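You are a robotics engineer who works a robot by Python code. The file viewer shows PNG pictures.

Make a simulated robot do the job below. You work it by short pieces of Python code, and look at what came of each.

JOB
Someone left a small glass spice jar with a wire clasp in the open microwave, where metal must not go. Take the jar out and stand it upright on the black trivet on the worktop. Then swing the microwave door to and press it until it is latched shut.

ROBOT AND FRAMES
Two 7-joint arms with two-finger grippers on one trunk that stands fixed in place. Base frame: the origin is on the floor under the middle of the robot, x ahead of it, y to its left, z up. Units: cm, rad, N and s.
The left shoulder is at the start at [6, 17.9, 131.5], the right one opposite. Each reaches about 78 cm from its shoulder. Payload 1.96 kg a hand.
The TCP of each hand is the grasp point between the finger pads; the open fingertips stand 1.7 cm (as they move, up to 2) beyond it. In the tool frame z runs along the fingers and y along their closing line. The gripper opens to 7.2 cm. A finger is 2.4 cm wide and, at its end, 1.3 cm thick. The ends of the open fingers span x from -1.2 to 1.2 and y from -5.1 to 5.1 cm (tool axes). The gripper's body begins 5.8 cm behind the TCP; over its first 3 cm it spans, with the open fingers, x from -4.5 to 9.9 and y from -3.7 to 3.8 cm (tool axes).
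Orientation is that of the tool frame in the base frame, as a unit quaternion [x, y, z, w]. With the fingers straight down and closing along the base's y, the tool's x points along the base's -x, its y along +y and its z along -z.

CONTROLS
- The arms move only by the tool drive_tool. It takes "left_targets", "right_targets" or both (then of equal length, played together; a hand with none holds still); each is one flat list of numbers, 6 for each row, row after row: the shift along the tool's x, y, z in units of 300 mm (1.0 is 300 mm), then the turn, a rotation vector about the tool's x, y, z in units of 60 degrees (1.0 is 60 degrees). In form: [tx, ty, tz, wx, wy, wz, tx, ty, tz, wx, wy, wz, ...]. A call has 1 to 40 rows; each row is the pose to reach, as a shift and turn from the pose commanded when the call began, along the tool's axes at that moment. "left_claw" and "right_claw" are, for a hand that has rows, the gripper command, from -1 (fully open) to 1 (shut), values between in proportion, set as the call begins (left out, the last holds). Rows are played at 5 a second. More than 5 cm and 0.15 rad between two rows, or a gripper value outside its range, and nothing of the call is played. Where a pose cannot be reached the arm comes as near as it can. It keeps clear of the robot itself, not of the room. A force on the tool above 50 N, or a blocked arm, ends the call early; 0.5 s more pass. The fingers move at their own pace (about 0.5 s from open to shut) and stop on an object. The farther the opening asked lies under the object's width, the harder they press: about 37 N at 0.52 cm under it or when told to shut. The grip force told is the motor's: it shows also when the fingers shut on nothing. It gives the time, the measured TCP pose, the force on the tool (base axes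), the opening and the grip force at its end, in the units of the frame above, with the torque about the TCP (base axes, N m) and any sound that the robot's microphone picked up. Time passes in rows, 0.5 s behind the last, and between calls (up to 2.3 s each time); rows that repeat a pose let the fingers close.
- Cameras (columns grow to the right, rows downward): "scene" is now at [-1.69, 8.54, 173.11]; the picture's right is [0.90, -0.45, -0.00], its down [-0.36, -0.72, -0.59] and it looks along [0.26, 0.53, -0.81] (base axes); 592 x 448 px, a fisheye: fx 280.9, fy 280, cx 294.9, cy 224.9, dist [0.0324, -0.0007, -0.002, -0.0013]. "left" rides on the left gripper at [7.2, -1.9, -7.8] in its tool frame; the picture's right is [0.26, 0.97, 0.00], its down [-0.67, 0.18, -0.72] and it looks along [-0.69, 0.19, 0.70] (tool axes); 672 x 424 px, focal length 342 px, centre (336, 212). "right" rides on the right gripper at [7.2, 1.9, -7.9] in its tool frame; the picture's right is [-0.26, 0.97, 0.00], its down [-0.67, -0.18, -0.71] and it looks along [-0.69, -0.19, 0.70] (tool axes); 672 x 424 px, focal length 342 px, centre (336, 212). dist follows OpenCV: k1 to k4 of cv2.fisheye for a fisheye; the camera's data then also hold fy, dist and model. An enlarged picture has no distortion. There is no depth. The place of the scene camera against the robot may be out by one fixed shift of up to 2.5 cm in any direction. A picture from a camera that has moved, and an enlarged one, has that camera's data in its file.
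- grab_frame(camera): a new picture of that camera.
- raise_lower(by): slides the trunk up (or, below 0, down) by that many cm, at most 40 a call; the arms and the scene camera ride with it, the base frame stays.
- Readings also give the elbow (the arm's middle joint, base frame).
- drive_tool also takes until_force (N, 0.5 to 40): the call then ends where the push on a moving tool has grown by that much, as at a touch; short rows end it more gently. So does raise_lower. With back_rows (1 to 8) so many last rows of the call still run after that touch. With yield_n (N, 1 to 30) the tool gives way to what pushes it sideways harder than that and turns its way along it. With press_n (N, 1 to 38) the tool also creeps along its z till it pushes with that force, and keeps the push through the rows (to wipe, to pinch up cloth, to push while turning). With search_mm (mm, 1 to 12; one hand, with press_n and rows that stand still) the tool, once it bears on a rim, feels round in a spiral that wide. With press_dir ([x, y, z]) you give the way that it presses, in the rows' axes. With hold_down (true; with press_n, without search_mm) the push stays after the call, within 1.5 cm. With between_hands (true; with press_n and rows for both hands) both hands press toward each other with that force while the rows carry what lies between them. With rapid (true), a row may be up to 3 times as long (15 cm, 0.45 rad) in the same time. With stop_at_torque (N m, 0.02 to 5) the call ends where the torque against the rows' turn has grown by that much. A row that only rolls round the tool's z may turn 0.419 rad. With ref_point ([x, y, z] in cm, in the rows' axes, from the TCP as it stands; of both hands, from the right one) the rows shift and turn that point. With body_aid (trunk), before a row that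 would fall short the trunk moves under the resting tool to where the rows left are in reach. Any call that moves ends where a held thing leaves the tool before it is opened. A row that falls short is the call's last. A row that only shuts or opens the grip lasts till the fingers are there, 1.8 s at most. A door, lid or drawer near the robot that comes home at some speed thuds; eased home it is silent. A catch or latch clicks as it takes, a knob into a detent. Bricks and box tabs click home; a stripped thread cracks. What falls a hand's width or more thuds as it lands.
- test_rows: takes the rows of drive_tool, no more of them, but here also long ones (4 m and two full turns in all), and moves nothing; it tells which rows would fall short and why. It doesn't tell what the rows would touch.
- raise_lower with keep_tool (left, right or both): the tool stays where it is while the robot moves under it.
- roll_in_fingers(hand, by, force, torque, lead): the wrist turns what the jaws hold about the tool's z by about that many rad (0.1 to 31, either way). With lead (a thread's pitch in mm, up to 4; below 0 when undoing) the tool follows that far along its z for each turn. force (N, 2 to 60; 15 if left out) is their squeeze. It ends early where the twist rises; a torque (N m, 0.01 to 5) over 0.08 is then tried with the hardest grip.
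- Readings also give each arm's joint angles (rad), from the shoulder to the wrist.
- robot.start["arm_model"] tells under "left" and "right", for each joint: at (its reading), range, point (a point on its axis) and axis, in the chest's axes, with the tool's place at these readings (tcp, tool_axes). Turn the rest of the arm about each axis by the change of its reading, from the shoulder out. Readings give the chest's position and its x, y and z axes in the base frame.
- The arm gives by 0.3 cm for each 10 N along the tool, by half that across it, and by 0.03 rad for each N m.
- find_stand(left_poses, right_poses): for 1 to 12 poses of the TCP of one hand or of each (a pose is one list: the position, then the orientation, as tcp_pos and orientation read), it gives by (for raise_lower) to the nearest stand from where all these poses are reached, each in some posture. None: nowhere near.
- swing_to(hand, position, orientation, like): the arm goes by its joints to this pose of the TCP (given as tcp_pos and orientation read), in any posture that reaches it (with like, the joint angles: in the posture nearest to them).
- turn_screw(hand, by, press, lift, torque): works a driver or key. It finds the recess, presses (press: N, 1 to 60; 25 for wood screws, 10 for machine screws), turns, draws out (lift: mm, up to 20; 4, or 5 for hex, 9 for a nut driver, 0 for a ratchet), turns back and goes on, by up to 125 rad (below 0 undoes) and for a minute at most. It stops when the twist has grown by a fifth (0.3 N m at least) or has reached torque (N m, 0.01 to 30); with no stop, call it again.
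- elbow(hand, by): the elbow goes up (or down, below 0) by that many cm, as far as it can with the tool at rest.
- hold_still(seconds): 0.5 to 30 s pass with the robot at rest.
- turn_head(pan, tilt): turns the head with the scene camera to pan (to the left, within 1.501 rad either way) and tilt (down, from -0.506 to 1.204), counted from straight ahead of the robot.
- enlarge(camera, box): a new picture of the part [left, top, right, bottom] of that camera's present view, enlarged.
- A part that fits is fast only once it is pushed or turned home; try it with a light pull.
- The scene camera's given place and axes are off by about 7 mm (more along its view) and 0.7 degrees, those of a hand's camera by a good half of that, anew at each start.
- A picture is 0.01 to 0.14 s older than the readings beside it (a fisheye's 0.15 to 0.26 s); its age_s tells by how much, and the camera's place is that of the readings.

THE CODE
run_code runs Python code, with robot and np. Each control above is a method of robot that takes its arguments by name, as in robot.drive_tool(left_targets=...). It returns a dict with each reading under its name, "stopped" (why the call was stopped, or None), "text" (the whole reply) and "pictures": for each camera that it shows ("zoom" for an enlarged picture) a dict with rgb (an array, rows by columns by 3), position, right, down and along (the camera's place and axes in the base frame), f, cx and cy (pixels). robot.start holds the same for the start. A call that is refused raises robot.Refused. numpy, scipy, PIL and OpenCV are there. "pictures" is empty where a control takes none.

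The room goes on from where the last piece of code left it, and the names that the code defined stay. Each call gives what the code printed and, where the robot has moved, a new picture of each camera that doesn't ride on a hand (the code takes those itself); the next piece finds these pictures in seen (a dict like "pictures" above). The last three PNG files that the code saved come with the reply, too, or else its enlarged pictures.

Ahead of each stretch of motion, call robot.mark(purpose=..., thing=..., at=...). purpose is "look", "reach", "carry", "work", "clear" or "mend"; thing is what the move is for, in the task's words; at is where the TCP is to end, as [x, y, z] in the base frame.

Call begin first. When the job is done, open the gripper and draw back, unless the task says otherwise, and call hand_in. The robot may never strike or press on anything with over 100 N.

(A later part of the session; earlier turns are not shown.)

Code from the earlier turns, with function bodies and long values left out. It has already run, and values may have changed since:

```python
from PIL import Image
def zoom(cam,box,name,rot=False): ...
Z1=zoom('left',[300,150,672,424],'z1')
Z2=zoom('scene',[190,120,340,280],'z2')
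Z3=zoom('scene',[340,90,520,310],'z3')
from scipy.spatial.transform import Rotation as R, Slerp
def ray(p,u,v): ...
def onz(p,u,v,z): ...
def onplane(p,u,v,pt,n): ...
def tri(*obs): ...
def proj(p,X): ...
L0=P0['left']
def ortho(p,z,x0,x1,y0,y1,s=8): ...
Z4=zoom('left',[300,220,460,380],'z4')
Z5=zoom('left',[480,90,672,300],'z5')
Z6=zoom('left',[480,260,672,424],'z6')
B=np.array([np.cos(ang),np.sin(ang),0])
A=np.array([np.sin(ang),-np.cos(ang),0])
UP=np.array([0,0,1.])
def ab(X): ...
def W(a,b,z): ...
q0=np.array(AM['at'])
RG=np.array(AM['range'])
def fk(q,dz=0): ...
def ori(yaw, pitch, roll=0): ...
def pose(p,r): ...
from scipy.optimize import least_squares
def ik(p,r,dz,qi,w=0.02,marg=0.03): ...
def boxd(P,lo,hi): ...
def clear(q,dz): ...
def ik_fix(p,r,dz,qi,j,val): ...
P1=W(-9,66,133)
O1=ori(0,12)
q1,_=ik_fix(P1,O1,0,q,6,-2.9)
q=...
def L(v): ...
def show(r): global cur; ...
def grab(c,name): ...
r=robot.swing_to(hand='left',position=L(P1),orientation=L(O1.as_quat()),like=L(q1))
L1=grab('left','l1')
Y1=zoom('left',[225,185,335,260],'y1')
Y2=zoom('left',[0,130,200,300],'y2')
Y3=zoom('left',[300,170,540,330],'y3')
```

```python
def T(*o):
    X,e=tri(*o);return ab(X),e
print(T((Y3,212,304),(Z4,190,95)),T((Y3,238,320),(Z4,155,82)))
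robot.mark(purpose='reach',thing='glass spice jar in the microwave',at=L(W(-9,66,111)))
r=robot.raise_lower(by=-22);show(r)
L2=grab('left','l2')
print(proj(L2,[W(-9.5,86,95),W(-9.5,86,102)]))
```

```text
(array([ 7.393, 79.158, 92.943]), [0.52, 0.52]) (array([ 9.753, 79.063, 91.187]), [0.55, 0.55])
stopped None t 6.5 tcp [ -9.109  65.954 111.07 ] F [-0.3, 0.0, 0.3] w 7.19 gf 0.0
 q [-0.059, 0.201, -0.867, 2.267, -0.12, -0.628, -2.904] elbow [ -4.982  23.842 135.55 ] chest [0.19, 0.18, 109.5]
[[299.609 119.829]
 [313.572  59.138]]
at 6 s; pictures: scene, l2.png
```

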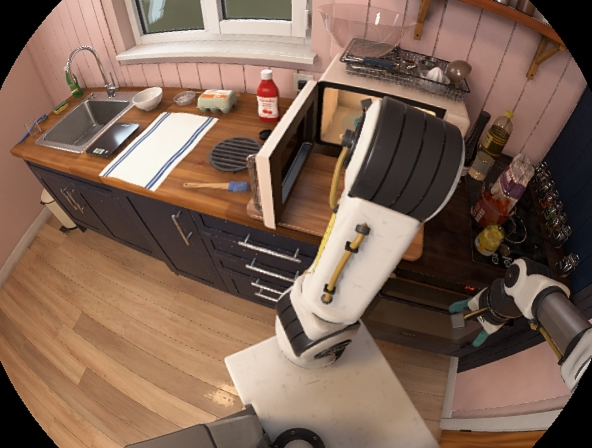

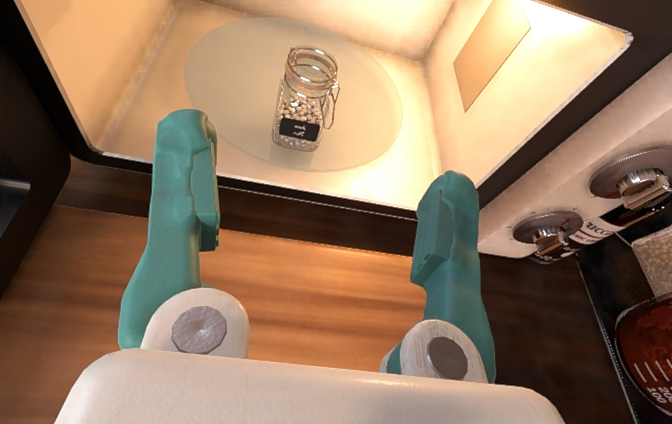

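```python
S2=seen['scene']
X1=zoom('left',[230,35,380,165],'x1')
X2=zoom('left',[400,0,672,280],'x2')
X3=zoom('scene',[190,60,350,240],'x3')
```

```text
x1 (424, 672, 3) {'position': array([ 35.78,  49.05, 119.58]), 'right': array([ 0.702, -0.665,  0.256]), 'down': array([-0.486, -0.71 , -0.51 ]), 'along': array([ 0.52 ,  0.233, -0.821]), 'f': 1114.1, 'cx': 437.1, 'cy': 577.3, 'age_s': 0.027}
x2 (424, 672, 3) {'position': array([ 35.78,  49.05, 119.58]), 'right': array([ 0.702, -0.665,  0.256]), 'down': array([-0.486, -0.71 , -0.51 ]), 'along': array([ 0.52 ,  0.233, -0.821]), 'f': 517.2, 'cx': 163.2, 'cy': 321.0, 'age_s': 0.027}
x3 (592, 592, 3) {'position': array([ -1.68,   8.51, 151.18]), 'right': array([ 0.895, -0.445, -0.001]), 'down': array([-0.359, -0.722, -0.591]), 'along': array([ 0.263,  0.529, -0.807]), 'f': 790.1, 'cx': 381.4, 'cy': 547.3, 'age_s': 0.174}
at 6 s; pictures: x1.png, x2.png, x3.png
```

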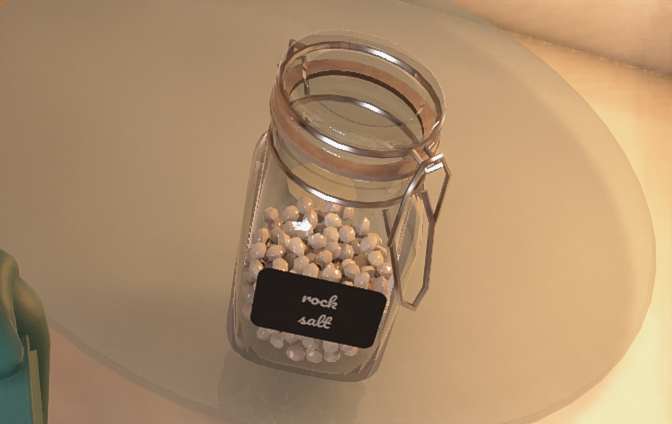

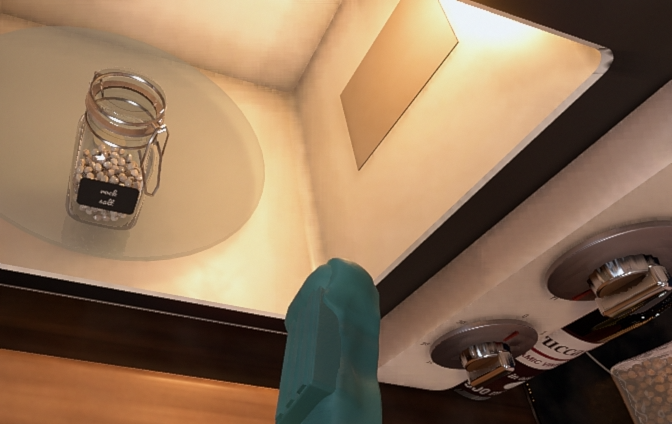

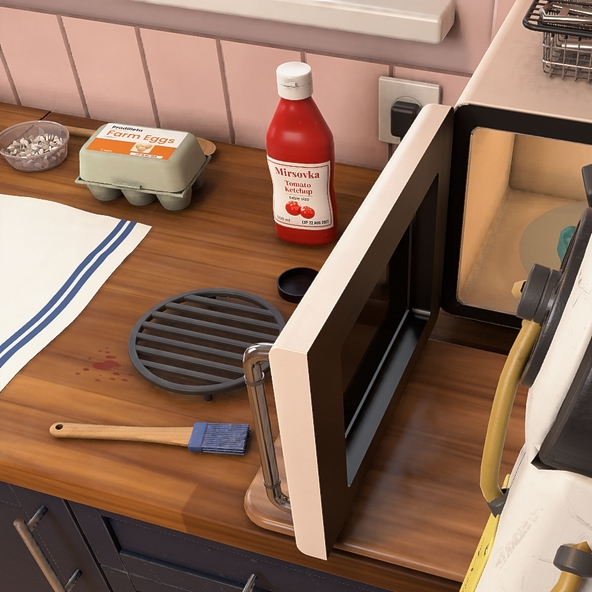

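```python
print('label TL',T((Y1,227,283),(X1,259,267)))
print('label TR',T((Y1,367,302),(X1,388,293)))
print('label BL',T((Y1,222,320),(X1,249,324)))
print('label BR',T((Y1,359,339),(X1,373,350)))
print('rock',T((Y1,295,305),(X1,320,302)))
print('clasp top',T((Y1,403,205),(X1,433,161)))
print('clasp bottom',T((Y1,390,310),(X1,409,305)))
print('lid centre',T((Y1,329,135),(X1,361,95)))
print('hinge',T((Y1,250,82),(X1,292,42)))
def lineint(*obs):
    # intersect planes through edges, evaluated at a=-9
    M=[];b=[]
    for p,u1,u2 in obs:
        o,d1=ray(p,*u1);_,d2=ray(p,*u2);n=np.cross(d1,d2);n/=np.linalg.norm(n);M.append(n);b.append(n@o)
    M.append(A*100);b.append(-900)
    X=np.linalg.lstsq(np.array(M),np.array(b),rcond=None)[0]
    return ab(X),(np.array(M)@X-b)[:-1]
print('top edge',lineint((Z6,(220,293),(672,217)),(Y1,(0,20),(672,133))),lineint((Z6,(220,293),(672,217)),(Y1,(0,20),(672,133)),(X2,(460,0),(605,47))))
print('bottom edge',lineint((Y3,(0,279),(200,303)),(X2,(0,268),(285,319))),lineint((Y3,(0,279),(200,303)),(X2,(0,268),(285,319)),(Z1,(140,159),(498,38))))
print('TR corner',T((X2,612,50),(Y3,400,146)))
print('BL corner',T((L2,92,153),(Z5,462,170)))
for z in [93,93.5]:
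    a=onz(L2,105,156,z);b=onz(X2,285,319,z);print(ab(a),ab(b))
for z in [93.5,94,94.5]:
  for p,uv in [(X1,[(50,315),(200,405),(520,413),(620,335),(655,250),(610,125),(520,45)]),(Z1,[(223,200),(240,165),(272,142),(380,117),(430,122),(471,165),(450,205),(390,238),(285,248),(240,233)]),(Y1,[(0,315),(100,380),(200,416),(520,411),(600,360),(670,292)])]:
    pts=np.array([ab(onz(p,u,v,z)) for u,v in uv])
    M=np.c_[2*pts[:,:2],np.ones(len(pts))];s=np.linalg.lstsq(M,(pts[:,:2]**2).sum(1),rcond=None)[0]
    print(z,'   table',s[:2],np.sqrt(s[2]+s[0]**2+s[1]**2))
print('base front',T((Y1,285,356),(X1,298,375)))
```

```text
label TL (array([-11.4  ,  81.636,  98.945]), [0.15, 0.15])
label TR (array([-8.021, 81.653, 99.086]), [0.15, 0.15])
label BL (array([-11.394,  81.71 ,  96.76 ]), [0.13, 0.13])
label BR (array([-7.937, 81.76 , 96.792]), [0.14, 0.14])
rock (array([-9.685, 81.752, 98.124]), [0.16, 0.16])
clasp top (array([ -7.799,  82.342, 102.836]), [0.13, 0.13])
clasp bottom (array([-7.408, 81.657, 98.844]), [0.16, 0.16])
lid centre (array([ -9.73 ,  83.694, 103.112]), [0.13, 0.13])
hinge (array([-11.629,  84.545, 103.419]), [0.21, 0.21])
top edge (array([ -9.   ,  78.523, 113.385]), array([-0., -0.])) (array([ -9.   ,  78.57 , 113.311]), array([-0.056,  0.002, -0.057]))
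bottom edge (array([-9.   , 78.808, 93.091]), array([ 0., -0.])) (array([-9.   , 79.046, 92.603]), array([-0.044,  0.091,  0.05 ]))
TR corner (array([  7.503,  79.384, 113.141]), [0.29, 0.29])
BL corner (array([-25.006,  77.137,  94.742]), [0.21, 0.21])
[-25.212  78.481  93.   ] [ 3.742 79.095 93.   ]
[-24.941  78.129  93.5  ] [ 3.467 78.731 93.5  ]
93.5    table [-9.82  93.705] 12.56636163994201
93.5    table [-8.761 93.16 ] 12.191645996124974
93.5    table [-9.97  92.713] 12.485565581727263
94    table [-9.84  93.054] 12.325442129973615
94    table [-8.838 92.354] 11.995701830323753
94    table [-9.98 92.37] 12.355615898320881
94.5    table [-9.86  92.402] 12.084522620005341
94.5    table [-8.914 91.547] 11.79975766452293
94.5    table [-9.991 92.027] 12.225666214914247
base front (array([-9.724, 81.805, 95.061]), [0.07, 0.07])
at 6 s; pictures: none, as the robot has not moved
```

```python
def corr(p,c):
    M=np.c_[p['right'],p['down'],p['along']]
    M2=M@R.from_rotvec(c[3:]).as_matrix()
    q=dict(p);q['position']=np.array(p['position'])+M@c[:3];q['right'],q['down'],q['along']=M2.T
    return q
def circ(p,uv,cen,rad):
    return [ (np.linalg.norm((onz(p,u,v,cen[2])-cen)[:2])-rad) for u,v in uv]
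TT=[(X1,[(50,315),(200,405),(520,413),(620,335),(655,250),(610,125),(520,45)]),(L2,[(184,72),(200,40),(260,17)]),(Z1,[(223,200),(240,165),(272,142),(380,117),(430,122),(471,165),(450,205),(390,238),(285,248),(240,233)]),(Y1,[(0,315),(100,380),(200,416),(520,411),(600,360),(670,292)])]
MT=dict(br=[(Y3,212,304),(Z4,190,95)],pan=[(Y3,238,320),(Z4,155,82)],
 TL=[(Y1,227,283),(X1,259,267)],TR=[(Y1,367,302),(X1,388,293)],BL=[(Y1,222,320),(X1,249,324)],BR=[(Y1,359,339),(X1,373,350)],
 lid=[(Y1,329,135),(X1,361,95)],c1=[(Y1,424,203),(X1,450,172)],c2=[(Y1,411,289),(X1,426,290)],c3=[(Y1,390,310),(X1,409,305)],
 mica=[(Z4,266,258),(X2,359,170),(Y3,242,129)],mica2=[(Z4,325,309),(X2,341,95)],backr=[(Z4,368,274),(X2,296,93)])
def res(x):
    c=x[:6];out=list(c[:3]/.25)+list(c[3:]/.0045)
    for k,obs in MT.items():
        o2=[(corr(p,c),u,v) for p,u,v in obs];X,_=tri(*o2)
        for p,u,v in o2: out+=list((proj(p,X)[0]-[u,v])/p['f']/.003)
    for p,uv in TT: out+=list(np.array(circ(corr(p,c),uv,x[6:9],x[9]))/.25)
    return np.array(out)
s=least_squares(res,np.r_[np.zeros(6),W(-9.4,92,94),12]);CC=s.x[:6]
print(CC,ab(s.x[6:9]),s.x[9],s.cost)
def TC(*o): return T(*[(corr(p,CC),u,v) for p,u,v in o])
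for k,obs in MT.items(): print(k,TC(*obs))
print('base',TC((Y1,285,356),(X1,298,375)))
print('top edge',lineint((corr(Z6,CC),(220,293),(672,217)),(corr(Y1,CC),(0,20),(672,133)),(corr(X2,CC),(460,0),(605,47))))
```

```text
[ 0.049  0.067 -0.    -0.005  0.008 -0.005] [-9.496 90.437 95.674] 11.481063392868961 11.050070469474715
br (array([ 7.095, 78.648, 93.933]), [0.03, 0.03])
pan (array([ 9.409, 78.556, 92.238]), [0.04, 0.04])
TL (array([-11.02 ,  81.294,  99.006]), [0.05, 0.05])
TR (array([-7.658, 81.356, 99.116]), [0.04, 0.04])
BL (array([-10.994,  81.347,  96.851]), [0.03, 0.03])
BR (array([-7.554, 81.446, 96.842]), [0.03, 0.03])
lid (array([ -9.396,  83.406, 103.098]), [0.02, 0.02])
c1 (array([ -6.936,  82.522, 102.319]), [0.03, 0.03])
c2 (array([-6.619, 82.013, 98.918]), [0.04, 0.04])
c3 (array([-7.044, 81.367, 98.87 ]), [0.05, 0.05])
mica (array([  6.671,  87.038, 100.01 ]), [0.09, 0.1, 0.01])
mica2 (array([  6.165,  94.351, 100.331]), [0.02, 0.02])
backr (array([  5.182, 100.219,  95.943]), [0.21, 0.21])
base (array([-9.319, 81.446, 95.16 ]), [0.04, 0.04])
top edge (array([ -9.   ,  78.158, 113.537]), array([-0.243,  0.012, -0.252]))
at 6 s; pictures: none, as the robot has not moved
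```

```python
def curpose(): return np.array(cur['left_tcp_pos']),R.from_quat(cur['left_orientation'])
def rows_of(poses,base=None):
    p0,r0=base or curpose();out=[]
    for p,r in poses:
        out+=list(r0.inv().apply(p-p0)/30)+list((r0.inv()*r).as_rotvec()/np.radians(60))
    return L(out)
def ease(n): 
    s=np.arange(1,n+1)/n;return .5-.5*np.cos(np.pi*s)
def line(p1,r1,n,base=None,es=True):
    p0,r0=base or curpose();dv=(r0.inv()*r1).as_rotvec()
    return [(p0+(p1-p0)*s,r0*R.from_rotvec(dv*s)) for s in (ease(n) if es else np.arange(1,n+1)/n)]
OG=ori(1,24)
PP=W(-9.2,76.5,100.1)
rw=rows_of(line(PP,OG,9))
t=robot.test_rows(left_targets=rw);print(t['text'])
print(robot.test_rows(left_targets=rows_of(line(PP,OG,9)+[(W(-9.3,82.3,97.5),OG)]))['text'])
```

```text
every row is in reach
every row is in reach
at 6 s; pictures: scene
```

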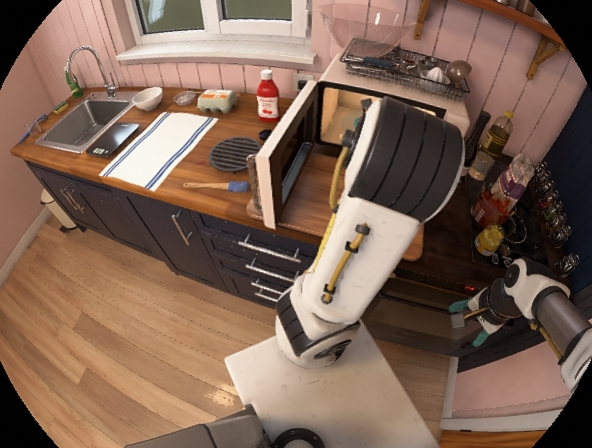

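```python
robot.mark(purpose='reach',thing='glass spice jar in the microwave',at=L(PP))
r=robot.drive_tool(left_targets=rw);show(r)
L3=grab('left','l3')
print(proj(corr(L3,CC),[W(-11.02,81.29,99.0),W(-7.66,81.36,99.12),W(-10.99,81.35,96.85),W(-7.55,81.45,96.84),W(-9.32,81.45,95.16)]))
V1=zoom('left',[200,0,440,180],'v1')
```

```text
stopped None t 9.1 tcp [ -9.046  76.664 100.07 ] F [-0.3, -0.4, 0.5] w 7.19 gf 0.1
 q [0.26, 0.761, -0.625, 1.758, -0.295, -0.461, -2.478] elbow [ -0.4    35.455 127.5  ] chest [0.23, 0.21, 109.49]
[[289.81   82.793]
 [373.992 102.908]
 [284.636 114.521]
 [359.054 132.348]
 [314.613 141.505]]
v1 (424, 672, 3) {'position': array([ 44.94,  57.74, 109.76]), 'right': array([ 0.756, -0.61 ,  0.239]), 'down': array([-0.529, -0.783, -0.326]), 'along': array([ 0.386,  0.12 , -0.915]), 'f': 804.6, 'cx': 373.7, 'cy': 499.4, 'age_s': 0.021}
at 9 s; pictures: scene, l3.png, v1.png
```

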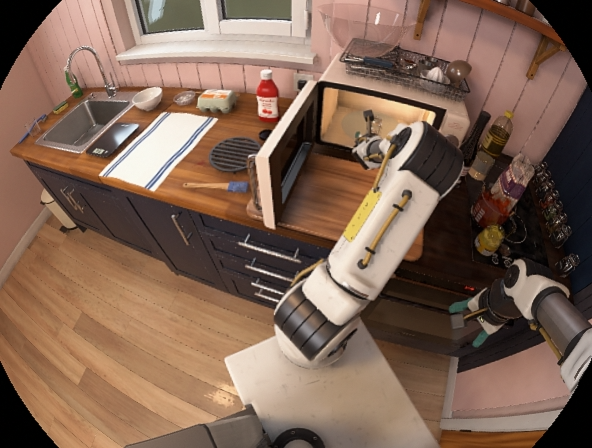

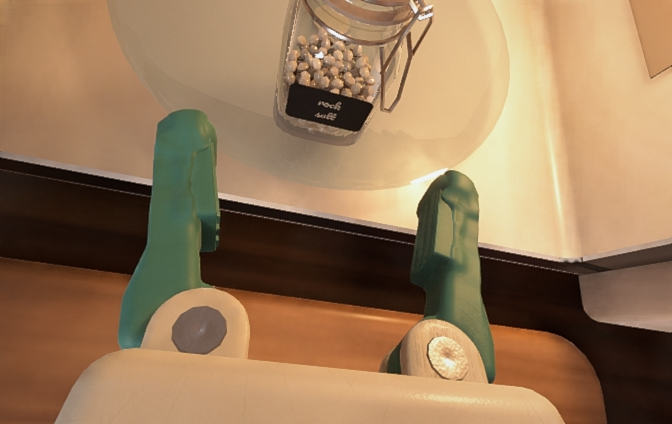

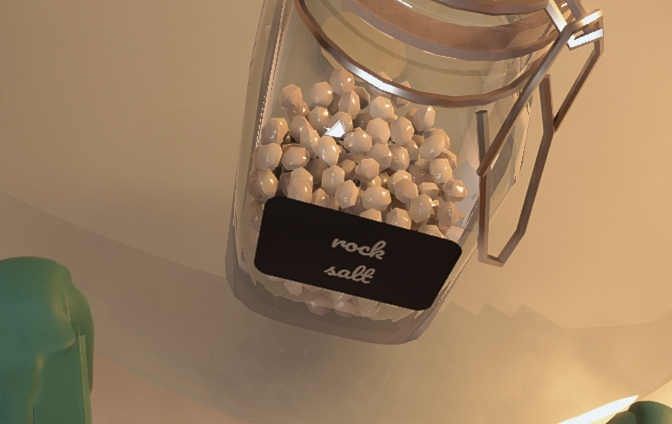

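```python
MT['TL'].append((V1,266,193));MT['TR'].append((V1,467,244));MT['BL'].append((V1,251,271));MT['BR'].append((V1,430,314))
MT['c1'].append((V1,601,44));MT['c2'].append((V1,523,233));MT['c3'].append((V1,492,262));MT['br'].append((L3,581,262));MT['pan'].append((L3,579,275))
TT.append((L3,[(108,10),(135,72),(300,184),(360,189),(440,172),(490,135),(510,70),(497,10)]))
s=least_squares(res,np.r_[np.zeros(6),W(-9.4,92,94),12],loss='soft_l1');CC=s.x[:6]
print(CC,ab(s.x[6:9]),s.x[9],s.cost)
for k,obs in MT.items(): print(k,TC(*obs))
print('base',TC((Y1,285,356),(X1,298,375),(V1,325,333)))
print(ab(onplane(corr(V1,CC),325,333,W(0,81.7,0),B)))
print('board',lineint((corr(L3,CC),(0,258),(540,330)),(corr(L1,CC),(245,303),(370,314)),(corr(L0,CC),(300,230),(572,127))))
V2=zoom('scene',[320,80,440,190],'v2')
```

```text
[ 0.046  0.027  0.104 -0.006  0.008 -0.006] [-9.489 90.412 95.644] 11.465162375609488 14.365568595905398
br (array([ 7.044, 78.56 , 94.145]), [0.06, 0.12, 0.12])
pan (array([ 9.435, 78.617, 92.092]), [0.03, 0.08, 0.1])
TL (array([-10.997,  81.327,  98.973]), [0.04, 0.04, 0.01])
TR (array([-7.63 , 81.359, 99.108]), [0.05, 0.02, 0.03])
BL (array([-10.981,  81.37 ,  96.804]), [0.02, 0.04, 0.03])
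BR (array([-7.528, 81.45 , 96.823]), [0.04, 0.02, 0.03])
lid (array([ -9.377,  83.451, 103.035]), [0.02, 0.02])
c1 (array([ -6.929,  82.567, 102.275]), [0.01, 0.03, 0.03])
c2 (array([-6.601, 82.002, 98.957]), [0.04, 0.04, 0.04])
c3 (array([-7.024, 81.414, 98.795]), [0.04, 0.05, 0.02])
mica (array([ 6.68 , 87.087, 99.951]), [0.09, 0.11, 0.02])
mica2 (array([  6.146,  94.351, 100.294]), [0.02, 0.02])
backr (array([  5.133, 100.121,  95.96 ]), [0.2, 0.2])
base (array([-9.291, 81.481, 95.125]), [0.04, 0.05, 0.02])
[-9.247 81.7   94.799]
board (array([-9.   , 74.354, 91.018]), array([ 0.039, -0.052, -0.015]))
v2 (592, 592, 3) {'position': array([ -1.63,   8.54, 151.17]), 'right': array([ 0.895, -0.445, -0.001]), 'down': array([-0.359, -0.722, -0.591]), 'along': array([ 0.262,  0.529, -0.807]), 'f': 1119.3, 'cx': -101.1, 'cy': 713.3, 'age_s': 0.168}
at 9 s; pictures: v2.png
```

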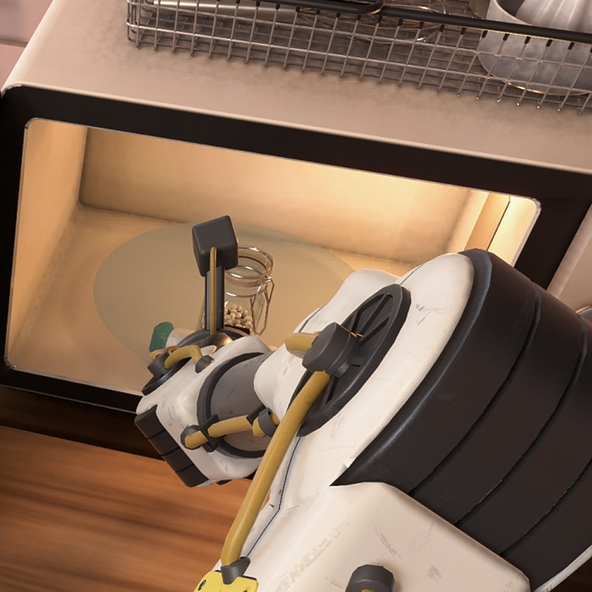

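```python
PG=W(-9.3,82.6,97.65)
robot.mark(purpose='reach',thing='glass spice jar in the microwave',at=L(PG))
r=robot.drive_tool(left_targets=rows_of(line(PG,OG,5,es=False)),until_force=4);show(r)
L4=grab('left','l4')
```

```text
stopped None t 12.1 tcp [-9.378 82.435 97.44 ] F [1.1, 0.2, -0.6] w 7.19 gf 0.1
 q [0.403, 0.962, -0.532, 1.438, -0.368, -0.382, -2.379] elbow [ -2.054  39.461 122.78 ] chest [0.25, 0.25, 109.41]
at 12 s; pictures: scene, l4.png
```

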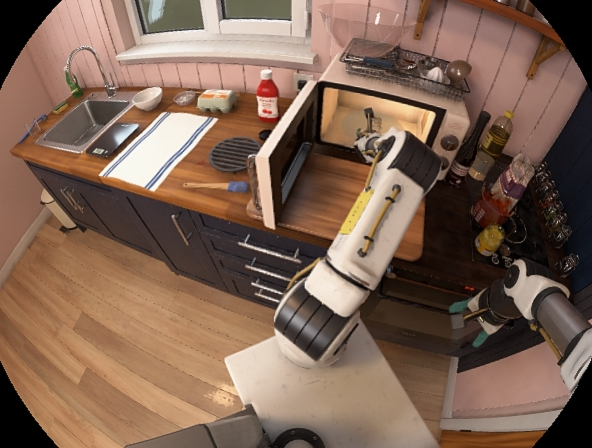

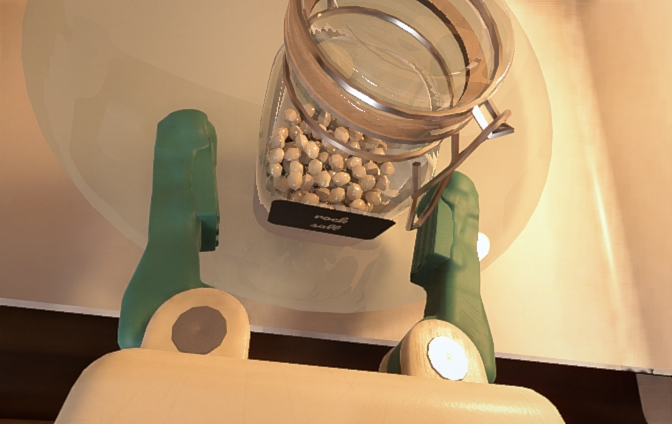

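```python
r=robot.drive_tool(left_targets=[0]*6,left_claw=0.3);show(r)
GR=curpose()
L5=grab('left','l5')
```

```text
stopped None t 13.0 tcp [-9.326 82.359 97.41 ] F [-0.9, 0.5, 1.5] w 4.64 gf 36.9
 q [0.403, 0.96, -0.532, 1.436, -0.372, -0.379, -2.377] elbow [ -2.054  39.461 122.78 ] chest [0.23, 0.24, 109.41]
at 13 s; pictures: scene, l5.png
```

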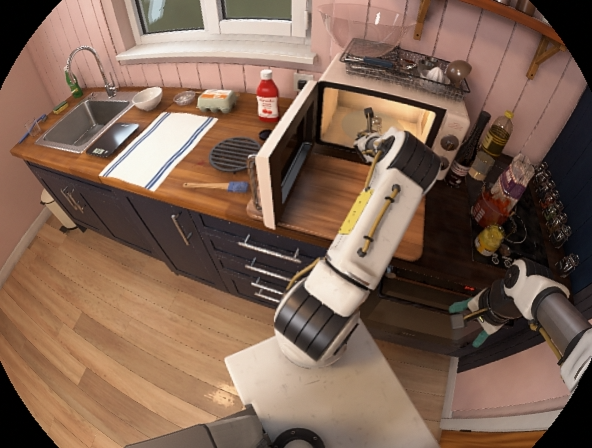

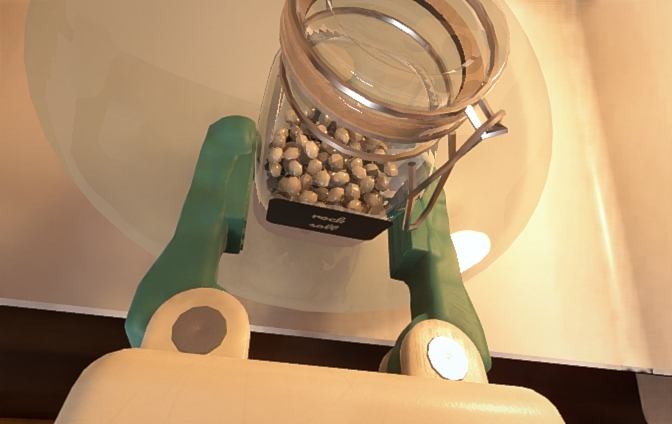

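```python
U1=zoom('left',[190,60,500,280],'u1')
# scene camera offset from shared features
print('opening TL',T((X3,473,128),(Y2,256,99)),'TR',T((V2,544,198),(X2,612,50)))
def sc(p,d):
    q=dict(p);q['position']=np.array(p['position'])+d[:3]
    Rm=R.from_rotvec(d[3:])
    for k in ['right','down','along']: q[k]=Rm.apply(p[k])
    return q
TLo=tri((corr(Y2,CC),256,99),(corr(Y2,CC),256,99.1))[0]
known=[(V2,544,198,onplane(corr(X2,CC),613,49,W(0,78.6,0),B)),(V2,26,117,onplane(corr(Y2,CC),255,97,W(0,78.2,0),B)),(V2,3,366,onplane(corr(L2,CC),94,156,W(0,78.2,0),B)),
(X3,472,126,onplane(corr(Y2,CC),255,97,W(0,78.2,0),B)),(X3,456,303,onplane(corr(L2,CC),94,156,W(0,78.2,0),B))]
for k in known: print(ab(k[3]))
def rs(d):
    out=list(d[:3]/1.5)+list(d[3:]/.008)
    for p,u,v,X in known: out+=list((proj(sc(p,d),X)[0]-[u,v])/p['f']/.003)
    for o in [[(Z3,201,338),(L0,274,287),(X2,485,345)],[(Z3,220,305),(L0,267,341),(X2,610,265)]]:
        o2=[(sc(o[0][0],d),)+o[0][1:]]+[(corr(p,CC),u,v) for p,u,v in o[1:]];X,_=tri(*o2)
        for p,u,v in o2: out+=list((proj(p,X)[0]-[u,v])/p['f']/.008)
    return out
s2=least_squares(rs,np.zeros(6));SD=s2.x;print(SD,s2.cost)
def TS(*o): return T(*[(sc(p,SD),u,v) for p,u,v in o])
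print('brush hole',TS((Z2,89,394),(X3,59,427)))
print('stain',TS((Z2,132,322),(X3,107,365)))
print('towel corner',TS((Z2,171,159),(X3,151,226)))
print('trivet',TS((Z2,234,295),(X3,209,336)))
print('trivet foot',TS((Z2,236,363),(X3,208,399)))
print('door top inner',TS((Z2,342,394),(X3,306,354)),'outer',TS((Z2,309,387),(X3,269,348)))
print('door bottom inner',TS((Z2,357,543),(X3,327,560)))
print('handle top',TS((Z2,289,378),(X3,251,355)),'bottom',TS((Z2,306,480),(X3,275,497)))
Image.fromarray(ortho(sc(Z2,SD),91.5,-5,35,60,100,20)).save('o.png')
```

```text
u1 (424, 672, 3) {'position': array([ 48.89,  62.13, 107.2 ]), 'right': array([ 0.75 , -0.614,  0.244]), 'down': array([-0.534, -0.781, -0.322]), 'along': array([ 0.389,  0.111, -0.914]), 'f': 658.3, 'cx': 318.7, 'cy': 292.9, 'age_s': 0.047}
opening TL (array([-24.62 ,  76.554, 115.648]), [0.04, 0.04]) TR (array([  7.487,  80.274, 113.637]), [0.72, 0.72])
[  6.552  78.6   113.466]
[-25.714  78.2   112.754]
[-25.657  78.2    92.621]
[-25.714  78.2   112.754]
[-25.657  78.2    92.621]
[-0.647 -0.163 -1.179 -0.01  -0.001  0.005] 2.436272942646805
brush hole (array([-59.268,  47.444,  90.076]), [0.07, 0.07])
stain (array([-60.594,  58.334,  89.106]), [0.01, 0.01])
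towel corner (array([-69.36 ,  83.656,  89.558]), [0.01, 0.01])
trivet (array([-50.082,  63.871,  91.981]), [0.09, 0.09])
trivet foot (array([-46.576,  56.48 ,  90.206]), [0.02, 0.02])
door top inner (array([-26.187,  40.543, 115.264]), [0.03, 0.03]) outer (array([-28.731,  40.308, 115.201]), [0.05, 0.05])
door bottom inner (array([-26.028,  40.557,  91.62 ]), [0.01, 0.01])
handle top (array([-31.849,  42.882, 111.6  ]), [0.01, 0.01]) bottom (array([-32.42 ,  43.862,  94.039]), [0.0, 0.0])
at 13 s; pictures: u1.png, o.png
```

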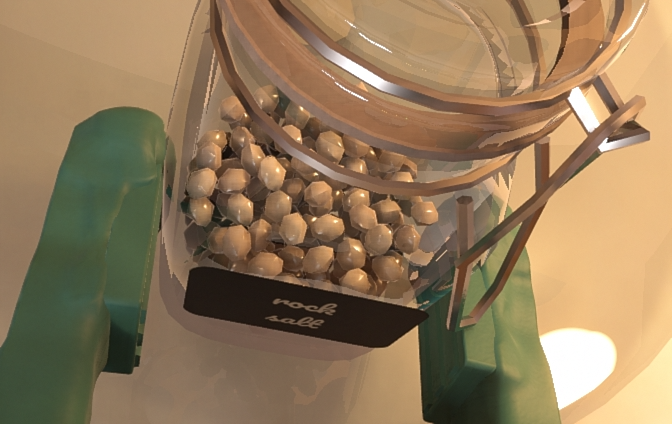

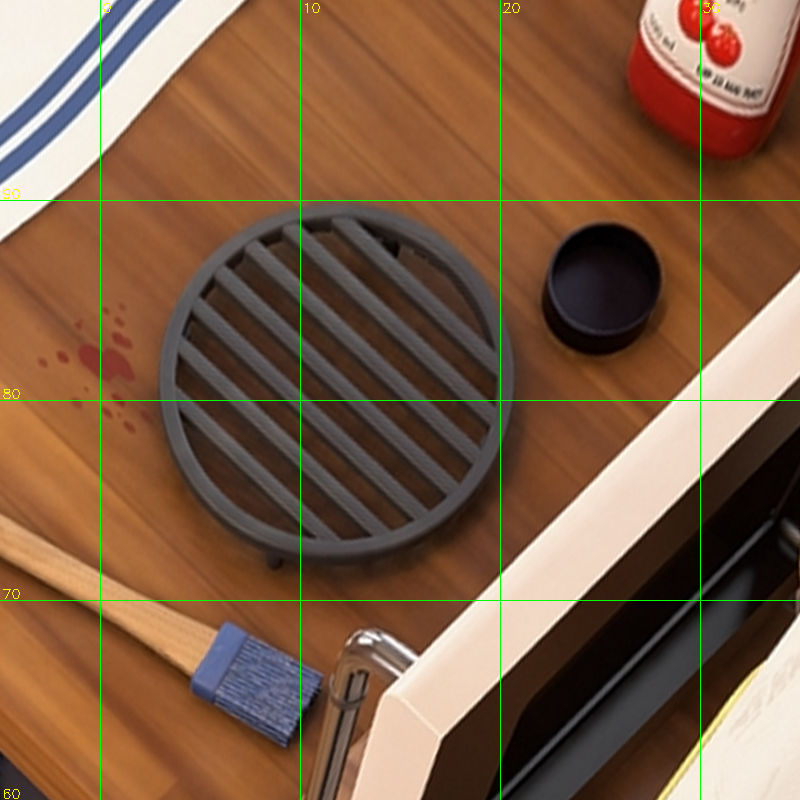

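```python
DLO=np.array([-29.7,40,91.]);DHI=np.array([-26.0,78,115.8]);HLO=np.array([-33.5,41.5,93.]);HHI=np.array([-29,46,113.])
for dz in [-22]:
  for yaw in [-20,-14,-8,0]:
    for j3 in [-.3,0,.3,.6,.9]:
        q,e=ik_fix(W(-50.5,63.4,94.2),ori(yaw,24),dz,np.array([1.392,1.266,-0.557,1.095,-0.889,-1.188,-2.16]),2,j3)
        print(dz,yaw,q,round(e,2),ab(fk(q,dz)[0][3]).round(1),clear(q,dz).round(1))
from scipy.interpolate import CubicSpline,PchipInterpolator
def spline(wps,n,prof=None):
    wps=np.array(wps,float);d=np.r_[0,np.cumsum(np.linalg.norm(np.diff(wps[:,:3],axis=0),axis=1))]
    cs=PchipInterpolator(d/d[-1],wps)
    return cs(ease(n) if prof is None else prof)
g=ab(curpose()[0])
wp=[list(g)+[1],[-9.3,81.8,98.7,1],[-9.3,78,99.5,1],[-9.6,72,102,1],[-11,68,110,1],[-15,66,119.5,0],[-22,65,123.2,-2],[-32,64,123.7,-6],[-42,63.6,123,-10],[-48,63.4,121,-12]]
path=spline(wp,30)
poses=[(W(*w[:3]),ori(w[3],24)) for w in path]
print(np.linalg.norm(np.diff(path[:,:3],axis=0),axis=1).max());print(path[:8])
rw=rows_of(poses);print(robot.test_rows(left_targets=rw)['text'])
q=np.array(cur['left_joint angles'])
for i,(p,r_) in enumerate(poses):
    q,e=ik(p,r_,-22,q)
    if i%3==2: print(ab(p),q,clear(q,-22).round(1))
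```

```text
-22 -20 [ 1.647  1.343 -0.3    0.709 -1.584 -1.292 -1.947] 0.0 [-30.5  32.9 112.5] [ 7.2  6.1 20.8]
-22 -20 [ 1.758  1.327 -0.     0.709 -1.868 -1.198 -1.931] 0.0 [-31.6  31.2 112.8] [ 9.   7.6 20.8]
-22 -20 [ 1.869  1.343  0.3    0.708 -2.165 -1.113 -1.887] 0.0 [-32.6  29.5 112.5] [10.9  9.1 20.8]
-22 -20 [ 1.971  1.392  0.6    0.708 -2.486 -1.042 -1.812] 0.0 [-33.5  27.9 111.6] [12.7 10.4 20.8]
-22 -20 [ 2.056  1.47   0.9    0.708 -2.834 -0.996 -1.708] 0.0 [-34.2  26.5 110.2] [14.2 11.4 20.8]
-22 -14 [ 1.608  1.239 -0.3    0.915 -1.513 -1.194 -2.02 ] 0.0 [-29.5  33.4 115.3] [ 6.6  5.3 20.7]
-22 -14 [ 1.749  1.219 -0.     0.915 -1.779 -1.077 -2.01 ] 0.0 [-31.   31.2 115.7] [ 8.9  7.3 20.7]
-22 -14 [ 1.891  1.24   0.3    0.915 -2.065 -0.967 -1.963] 0.0 [-32.5  28.8 115.3] [11.5  9.2 20.7]
-22 -14 [ 2.022  1.3    0.6    0.915 -2.391 -0.871 -1.87 ] 0.0 [-33.8  26.6 114.1] [14.  10.9 20.7]
-22 -14 [ 2.132  1.401  0.9    0.915 -2.774 -0.804 -1.724] 0.0 [-34.8  24.6 112.1] [16.3 12.3 20.7]
-22 -8 [ 1.573  1.163 -0.3    1.068 -1.433 -1.101 -2.076] 0.0 [-28.5  33.8 117.3] [ 6.4  4.6 19.3]
-22 -8 [ 1.736  1.141 -0.     1.068 -1.677 -0.97  -2.078] 0.0 [-30.4  31.1 117.7] [ 9.1  6.8 19.3]
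-22 -8 [ 1.9    1.164  0.3    1.068 -1.946 -0.843 -2.038] 0.0 [-32.1  28.4 117.3] [11.9  9.  19.3]
-22 -8 [ 2.052  1.232  0.6    1.068 -2.273 -0.725 -1.938] 0.0 [-33.7  25.7 115.9] [14.8 10.9 19.3]
-22 -8 [ 2.181  1.349  0.9    1.068 -2.696 -0.634 -1.752] 0.0 [-35.   23.3 113.5] [17.5 12.3 19.3]
-22 0 [ 1.528  1.085 -0.3    1.227 -1.307 -0.982 -2.144] 0.0 [-27.2  34.1 119.3] [ 6.8  3.7 17. ]
-22 0 [ 1.713  1.06  -0.     1.227 -1.516 -0.841 -2.173] 0.0 [-29.4  31.2 119.8] [ 9.7  6.  17. ]
-22 0 [ 1.898  1.085  0.3    1.227 -1.751 -0.698 -2.16 ] 0.0 [-31.5  28.2 119.3] [12.5  8.3 17. ]
-22 0 [ 2.071  1.161  0.6    1.227 -2.06  -0.555 -2.075] 0.0 [-33.4  25.1 117.8] [15.5 10.2 17. ]
-22 0 [ 2.221  1.292  0.9    1.227 -2.537 -0.428 -1.837] 0.0 [-34.9  22.2 115. ] [18.5 11.7 17. ]
3.629348300378254
[[ -9.322  82.311  97.612   1.   ]
 [ -9.309  82.124  98.199   1.   ]
 [ -9.3    81.683  98.772   1.   ]
 [ -9.3    80.641  99.073   1.   ]
 [ -9.3    78.921  99.314   1.   ]
 [ -9.31   77.026  99.775   1.   ]
 [ -9.389  74.819 100.499   1.   ]
 [ -9.537  72.632 101.539   1.   ]]
every row is in reach
[-9.3   81.683 98.772] [ 0.386  0.927 -0.543  1.465 -0.372 -0.368 -2.384] [23.5 17.  16.8]
[-9.31  77.026 99.775] [ 0.277  0.791 -0.619  1.723 -0.313 -0.462 -2.455] [25.2 17.  16.7]
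[ -9.757  70.986 103.139] [ 0.155  0.549 -0.711  2.01  -0.312 -0.501 -2.55 ] [26.7 16.5 16.2]
[-11.462  67.534 111.758] [ 0.12   0.18  -0.753  2.098 -0.483 -0.281 -2.597] [27.7 15.3 14.5]
[-15.991  65.781 120.436] [ 0.256 -0.045 -0.711  1.992 -1.814 -0.185 -1.437] [28.3 15.8 11. ]
[-25.586  64.577 123.49 ] [ 0.453  0.061 -0.859  1.81  -1.861 -0.598 -1.452] [27.7 15.3  7.7]
[-34.812  63.86  123.634] [ 0.802  0.352 -0.884  1.548 -1.667 -1.04  -1.56 ] [24.2 16.2  9.4]
[-42.047  63.598 122.994] [ 1.115  0.604 -0.827  1.238 -1.547 -1.287 -1.55 ] [18.5 14.8 14.3]
[-46.498  63.447 121.654] [ 1.306  0.774 -0.779  0.995 -1.478 -1.382 -1.518] [14.  12.4 17.8]
[-48.   63.4 121. ] [ 1.372  0.839 -0.762  0.896 -1.456 -1.404 -1.499] [12.5 11.3 19. ]
at 13 s; pictures: scene
```

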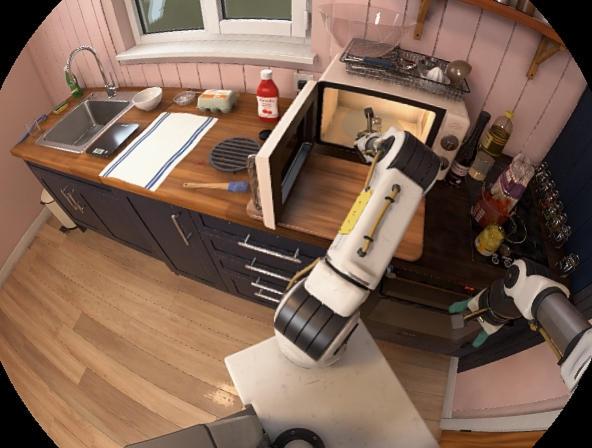

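```python
wp=[list(g)+[1],[-9.3,81.8,98.7,1],[-9.3,78,99.5,1],[-9.6,72,102,-1],[-11.5,68,110,-6],[-16,66.5,119.5,-8],[-23,65.5,123.2,-8],[-33,64.5,123.9,-8],[-44,63.6,123,-8]]
path=spline(wp,30)
poses=[(W(*w[:3]),ori(w[3],24)) for w in path]
q=np.array(cur['left_joint angles']);mn=99;mx=0
for i,(p,r_) in enumerate(poses):
    q2,e=ik(p,r_,-22,q);mx=max(mx,abs(q2-q).max());q=q2;mn=min(mn,clear(q,-22).min())
print(mn,mx,q)
rw=rows_of(poses);t=robot.test_rows(left_targets=rw)['text'];print(t)
if t.startswith('every') and mn>7:
    robot.mark(purpose='carry',thing='glass spice jar to the black trivet',at=L(poses[-1][0]))
    r=robot.drive_tool(left_targets=rw);show(r)
    L6=grab('left','l6')
```

```text
7.7472745375785195 0.29621155712404734 [ 1.172  0.645 -0.81   1.171 -1.536 -1.28  -1.518]
every row is in reach
stopped None t 19.5 tcp [-43.919  63.724 123.16 ] F [0.6, -0.7, -0.6] w 4.64 gf 36.8
 q [1.175, 0.627, -0.801, 1.176, -1.552, -1.276, -1.513] elbow [-18.204  32.014 130.   ] chest [0.03, 0.3, 109.47]
at 20 s; pictures: scene, l6.png
```

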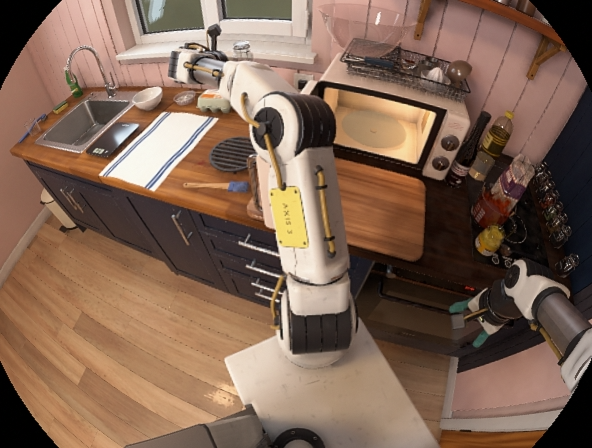

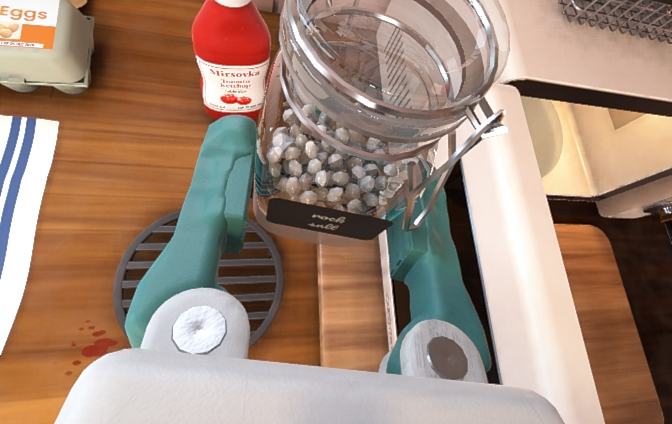

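```python
S3=seen['scene']
U2=zoom('left',[90,195,310,365],'u2')
U3=zoom('scene',[150,10,350,200],'u3')
print('stain',T((sc(Z2,SD),132,322),(sc(X3,SD),107,365),(corr(L6,CC),99,347)))
print('towel',T((sc(Z2,SD),171,159),(sc(X3,SD),151,226),(corr(L6,CC),59,121)))
TV=[(sc(Z2,SD),[(154,305),(170,266),(200,246),(240,236),(285,245),(314,285),(300,322),(235,355),(180,343)]),(sc(X3,SD),[(129,342),(150,309),(215,287),(265,298),(150,375),(195,389)]),(corr(L6,CC),[(114,295),(122,258),(145,229),(178,211),(262,228),(280,255),(284,285),(272,323),(255,343)])]
f=lambda x:np.concatenate([circ(p,uv,x[:3],x[3]) for p,uv in TV])
s3=least_squares(f,np.r_[W(-50,64,92),8.8]);print(ab(s3.x[:3]),s3.x[3],np.abs(s3.fun).max())
PA=W(-50.3,63.5,101);OT=ori(-8,24)
qa,e=ik_fix(PA,OT,-22,np.array([2.052,1.232,0.6,1.068,-2.273,-0.725,-1.938]),2,0.65);print(qa,e)
qc=np.array(cur['left_joint angles'])
for s_ in np.linspace(0,1,11):
    q=qc+(qa-qc)*s_;pts,Rm=fk(q,-22)
    up=(R.from_matrix(Rm)*OT.inv()).apply(UP)
    print(ab(pts[-1]).round(1),ab(pts[3]).round(1),clear(q,-22).round(1),round(np.degrees(np.arccos(up[2])),1))
```

```text
u2 (424, 672, 3) {'position': array([ 11.24,  74.85, 132.84]), 'right': array([ 0.65 , -0.722,  0.238]), 'down': array([-0.648, -0.69 , -0.324]), 'along': array([ 0.398,  0.056, -0.916]), 'f': 851.9, 'cx': 675.2, 'cy': 42.4, 'age_s': 0.03}
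u3 (592, 592, 3) {'position': array([ -1.78,   8.65, 151.15]), 'right': array([ 0.895, -0.445,  0.   ]), 'down': array([-0.359, -0.723, -0.591]), 'along': array([ 0.263,  0.529, -0.807]), 'f': 615.2, 'cx': 438.4, 'cy': 647.0, 'age_s': 0.177}
stain (array([-60.943,  58.552,  88.798]), [0.14, 0.09, 0.22])
towel (array([-70.53 ,  85.25 ,  88.205]), [0.21, 0.16, 0.12])
[-50.971  65.262  90.707] 8.959589920235961 0.36823775803399883
[ 2.084  1.087  0.65   1.123 -2.348 -0.734 -1.788] 3.5220469365755306e-14
[-43.9  63.3 123.5] [-18.3  31.9 130.1] [17.8 14.9 16.2] 0.1
[-45.   63.9 118.8] [-19.9  32.2 129. ] [16.4 12.8 15.6] 3.6
[-45.8  64.1 114.4] [-21.5  32.2 127.9] [15.  10.9 16.1] 6.6
[-46.4  64.2 110.5] [-23.1  32.  126.8] [13.9  9.4 16.7] 8.8
[-46.8  64.1 107.1] [-24.8  31.6 125.8] [13.1  8.4 16.9] 10.2
[-47.1  64.  104.3] [-26.3  31.  124.7] [12.6  7.9 17.1] 10.7
[-47.3  63.9 102.1] [-27.8  30.2 123.6] [12.6  7.9 17.4] 10.4
[-47.7  63.9 100.7] [-29.2  29.1 122.6] [12.8  7.9 17.7] 9.1
[-48.2  63.8 100. ] [-30.5  27.8 121.6] [13.5  8.6 18.1] 6.9
[-49.1  63.8 100.1] [-31.7  26.4 120.6] [14.6  9.6 18.5] 3.8
[-50.3  63.5 101. ] [-32.8  24.8 119.7] [16.  10.9 19.1] 0.0
at 20 s; pictures: u2.png, u3.png
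```

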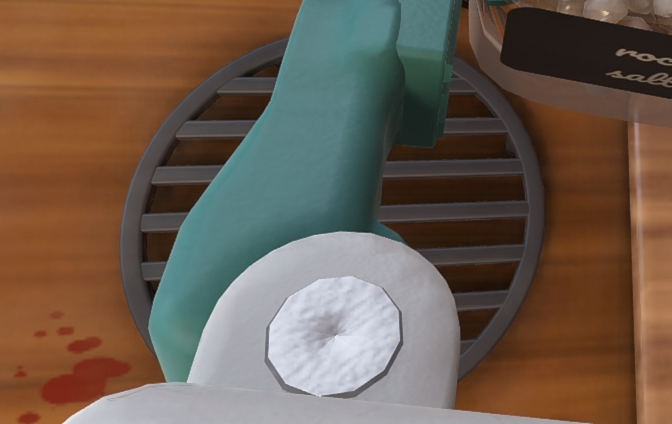

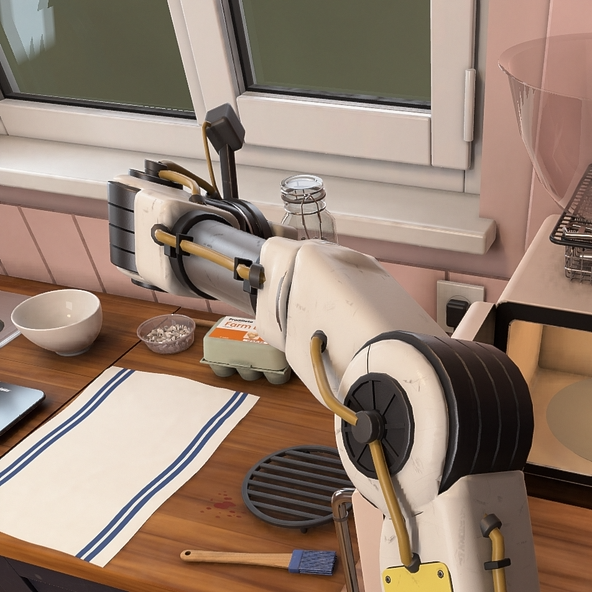

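```python
PA=W(-51,64,104.5)
qa,e=ik_fix(PA,OT,-22,qa,2,0.68);print(qa,e)
mn=99
for s_ in np.linspace(0,1,21):
    q=qc+(qa-qc)*s_;mn=min(mn,clear(q,-22).min())
print(mn)
if mn>8.8:
    robot.mark(purpose='carry',thing='glass spice jar to the black trivet',at=L(PA))
    r=robot.swing_to(hand='left',position=L(PA),orientation=L(OT.as_quat()),like=L(qa));show(r)
    L7=grab('left','l7')
    U4=zoom('scene',[150,70,330,260],'u4')
```

```text
[ 2.075  1.065  0.68   1.047 -2.442 -0.772 -1.657] 7.580574133763831e-14
8.134172042600749
at 20 s; pictures: none, as the robot has not moved
```

```python
for z in [104,108,112]:
  for yaw in [-8,-14]:
    for j3 in [.6,.8,1.0]:
        qa_,e=ik_fix(W(-51,64,z),ori(yaw,24),-22,qa,2,j3)
        c=[clear(qc+(qa_-qc)*s_,-22).min() for s_ in np.linspace(0,1,21)]
        q=qc+(qa_-qc)*np.argmin(c)/20;pts=fk(q,-22)[0];S=np.array([ab(pts[3]+(pts[5]-pts[3])*u) for u in np.linspace(0,1,32)])
        print(z,yaw,qa_,round(e,2),round(min(c),1),np.argmin(c),'cm from elbow',np.argmin(boxd(S,DLO,DHI)),boxd(S,DLO,DHI).min().round(1),boxd(S,HLO,HHI).min().round(1))
```

```text
104 -8 [ 2.039  1.05   0.6    1.049 -2.348 -0.791 -1.704] 0.0 8.2 11 cm from elbow 10 8.2 8.9
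104 -8 [ 2.126  1.115  0.8    1.048 -2.586 -0.737 -1.605] 0.0 7.7 11 cm from elbow 10 7.7 7.9
104 -8 [ 2.197  1.196  0.993  1.049 -2.852 -0.699 -1.481] 0.01 6.8 12 cm from elbow 9 7.4 6.8
104 -14 [ 2.008  1.128  0.6    0.89  -2.434 -0.944 -1.668] 0.0 7.5 12 cm from elbow 9 7.5 8.1
104 -14 [ 2.082  1.185  0.8    0.89  -2.658 -0.901 -1.588] 0.0 7.0 11 cm from elbow 9 7.0 7.5
104 -14 [ 2.134  1.242  0.962  0.894 -2.852 -0.874 -1.513] 0.04 6.5 10 cm from elbow 9 6.4 7.0
108 -8 [ 2.034  0.986  0.6    1.022 -2.382 -0.83  -1.608] 0.0 9.1 11 cm from elbow 10 9.1 10.0
108 -8 [ 2.119  1.047  0.8    1.022 -2.607 -0.78  -1.516] 0.0 8.4 11 cm from elbow 10 8.4 9.1
108 -8 [ 2.188  1.122  0.99   1.023 -2.852 -0.746 -1.405] 0.01 7.7 10 cm from elbow 10 7.6 8.2
108 -14 [ 2.001  1.07   0.6    0.859 -2.455 -0.985 -1.583] 0.0 8.3 12 cm from elbow 9 8.3 9.3
108 -14 [ 2.072  1.123  0.8    0.858 -2.669 -0.945 -1.509] 0.0 7.7 11 cm from elbow 9 7.7 8.6
108 -14 [ 2.123  1.176  0.96   0.863 -2.852 -0.92  -1.442] 0.05 7.2 11 cm from elbow 9 7.1 7.8
112 -8 [ 2.022  0.937  0.6    0.968 -2.424 -0.879 -1.504] 0.0 9.8 11 cm from elbow 11 9.9 11.2
112 -8 [ 2.104  0.994  0.8    0.968 -2.638 -0.835 -1.421] 0.0 9.2 11 cm from elbow 10 9.2 10.2
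112 -8 [ 2.167  1.059  0.98   0.97  -2.852 -0.806 -1.33 ] 0.03 8.4 10 cm from elbow 10 8.4 9.4
112 -14 [ 1.984  1.03   0.6    0.791 -2.486 -1.038 -1.488] 0.0 9.0 12 cm from elbow 9 9.0 10.4
112 -14 [ 2.05   1.078  0.8    0.791 -2.691 -1.004 -1.422] 0.0 8.4 11 cm from elbow 9 8.4 9.7
112 -14 [ 2.096  1.121  0.95   0.799 -2.852 -0.981 -1.368] 0.07 7.8 11 cm from elbow 9 7.8 9.0
at 20 s; pictures: none, as the robot has not moved
```

```python
PA=W(-51,64,110);OT=ori(-6,24)
qa,e=ik_fix(PA,OT,-22,qa,2,0.62);print(qa,e)
mn=min(clear(qc+(qa-qc)*s_,-22).min() for s_ in np.linspace(0,1,21));print(mn)
q=qa
for z in np.linspace(110,93,10):
    q,e=ik(W(-51,64,z),OT,-22,q)
print(q,clear(q,-22))
if mn>9:
    robot.mark(purpose='carry',thing='glass spice jar to the black trivet',at=L(PA))
    r=robot.swing_to(hand='left',position=L(PA),orientation=L(OT.as_quat()),like=L(qa));show(r)
    L7=grab('left','l7')
    U4=zoom('scene',[150,70,330,260],'u4')
```

```text
[ 2.046  0.939  0.62   1.046 -2.4   -0.799 -1.554] 7.867214968614254e-14
9.58486113942128
[ 2.068  1.296  0.676  1.033 -2.359 -0.664 -1.907] [15.057 10.931 19.285]
stopped None t 22.3 tcp [-50.973  64.117 110.02 ] F [-0.7, 0.6, -2.3] w 4.64 gf 36.7
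 q [2.019, 0.904, 0.55, 1.066, -2.316, -0.815, -1.588] elbow [-30.209  25.44  123.96 ] chest [-0.02, 0.32, 109.43]
u4 (592, 592, 3) {'position': array([ -1.85,   8.68, 151.11]), 'right': array([ 0.896, -0.445,  0.001]), 'down': array([-0.359, -0.723, -0.591]), 'along': array([ 0.263,  0.528, -0.807]), 'f': 731.2, 'cx': 474.3, 'cy': 491.6, 'age_s': 0.171}
at 22 s; pictures: scene, l7.png, u4.png
```

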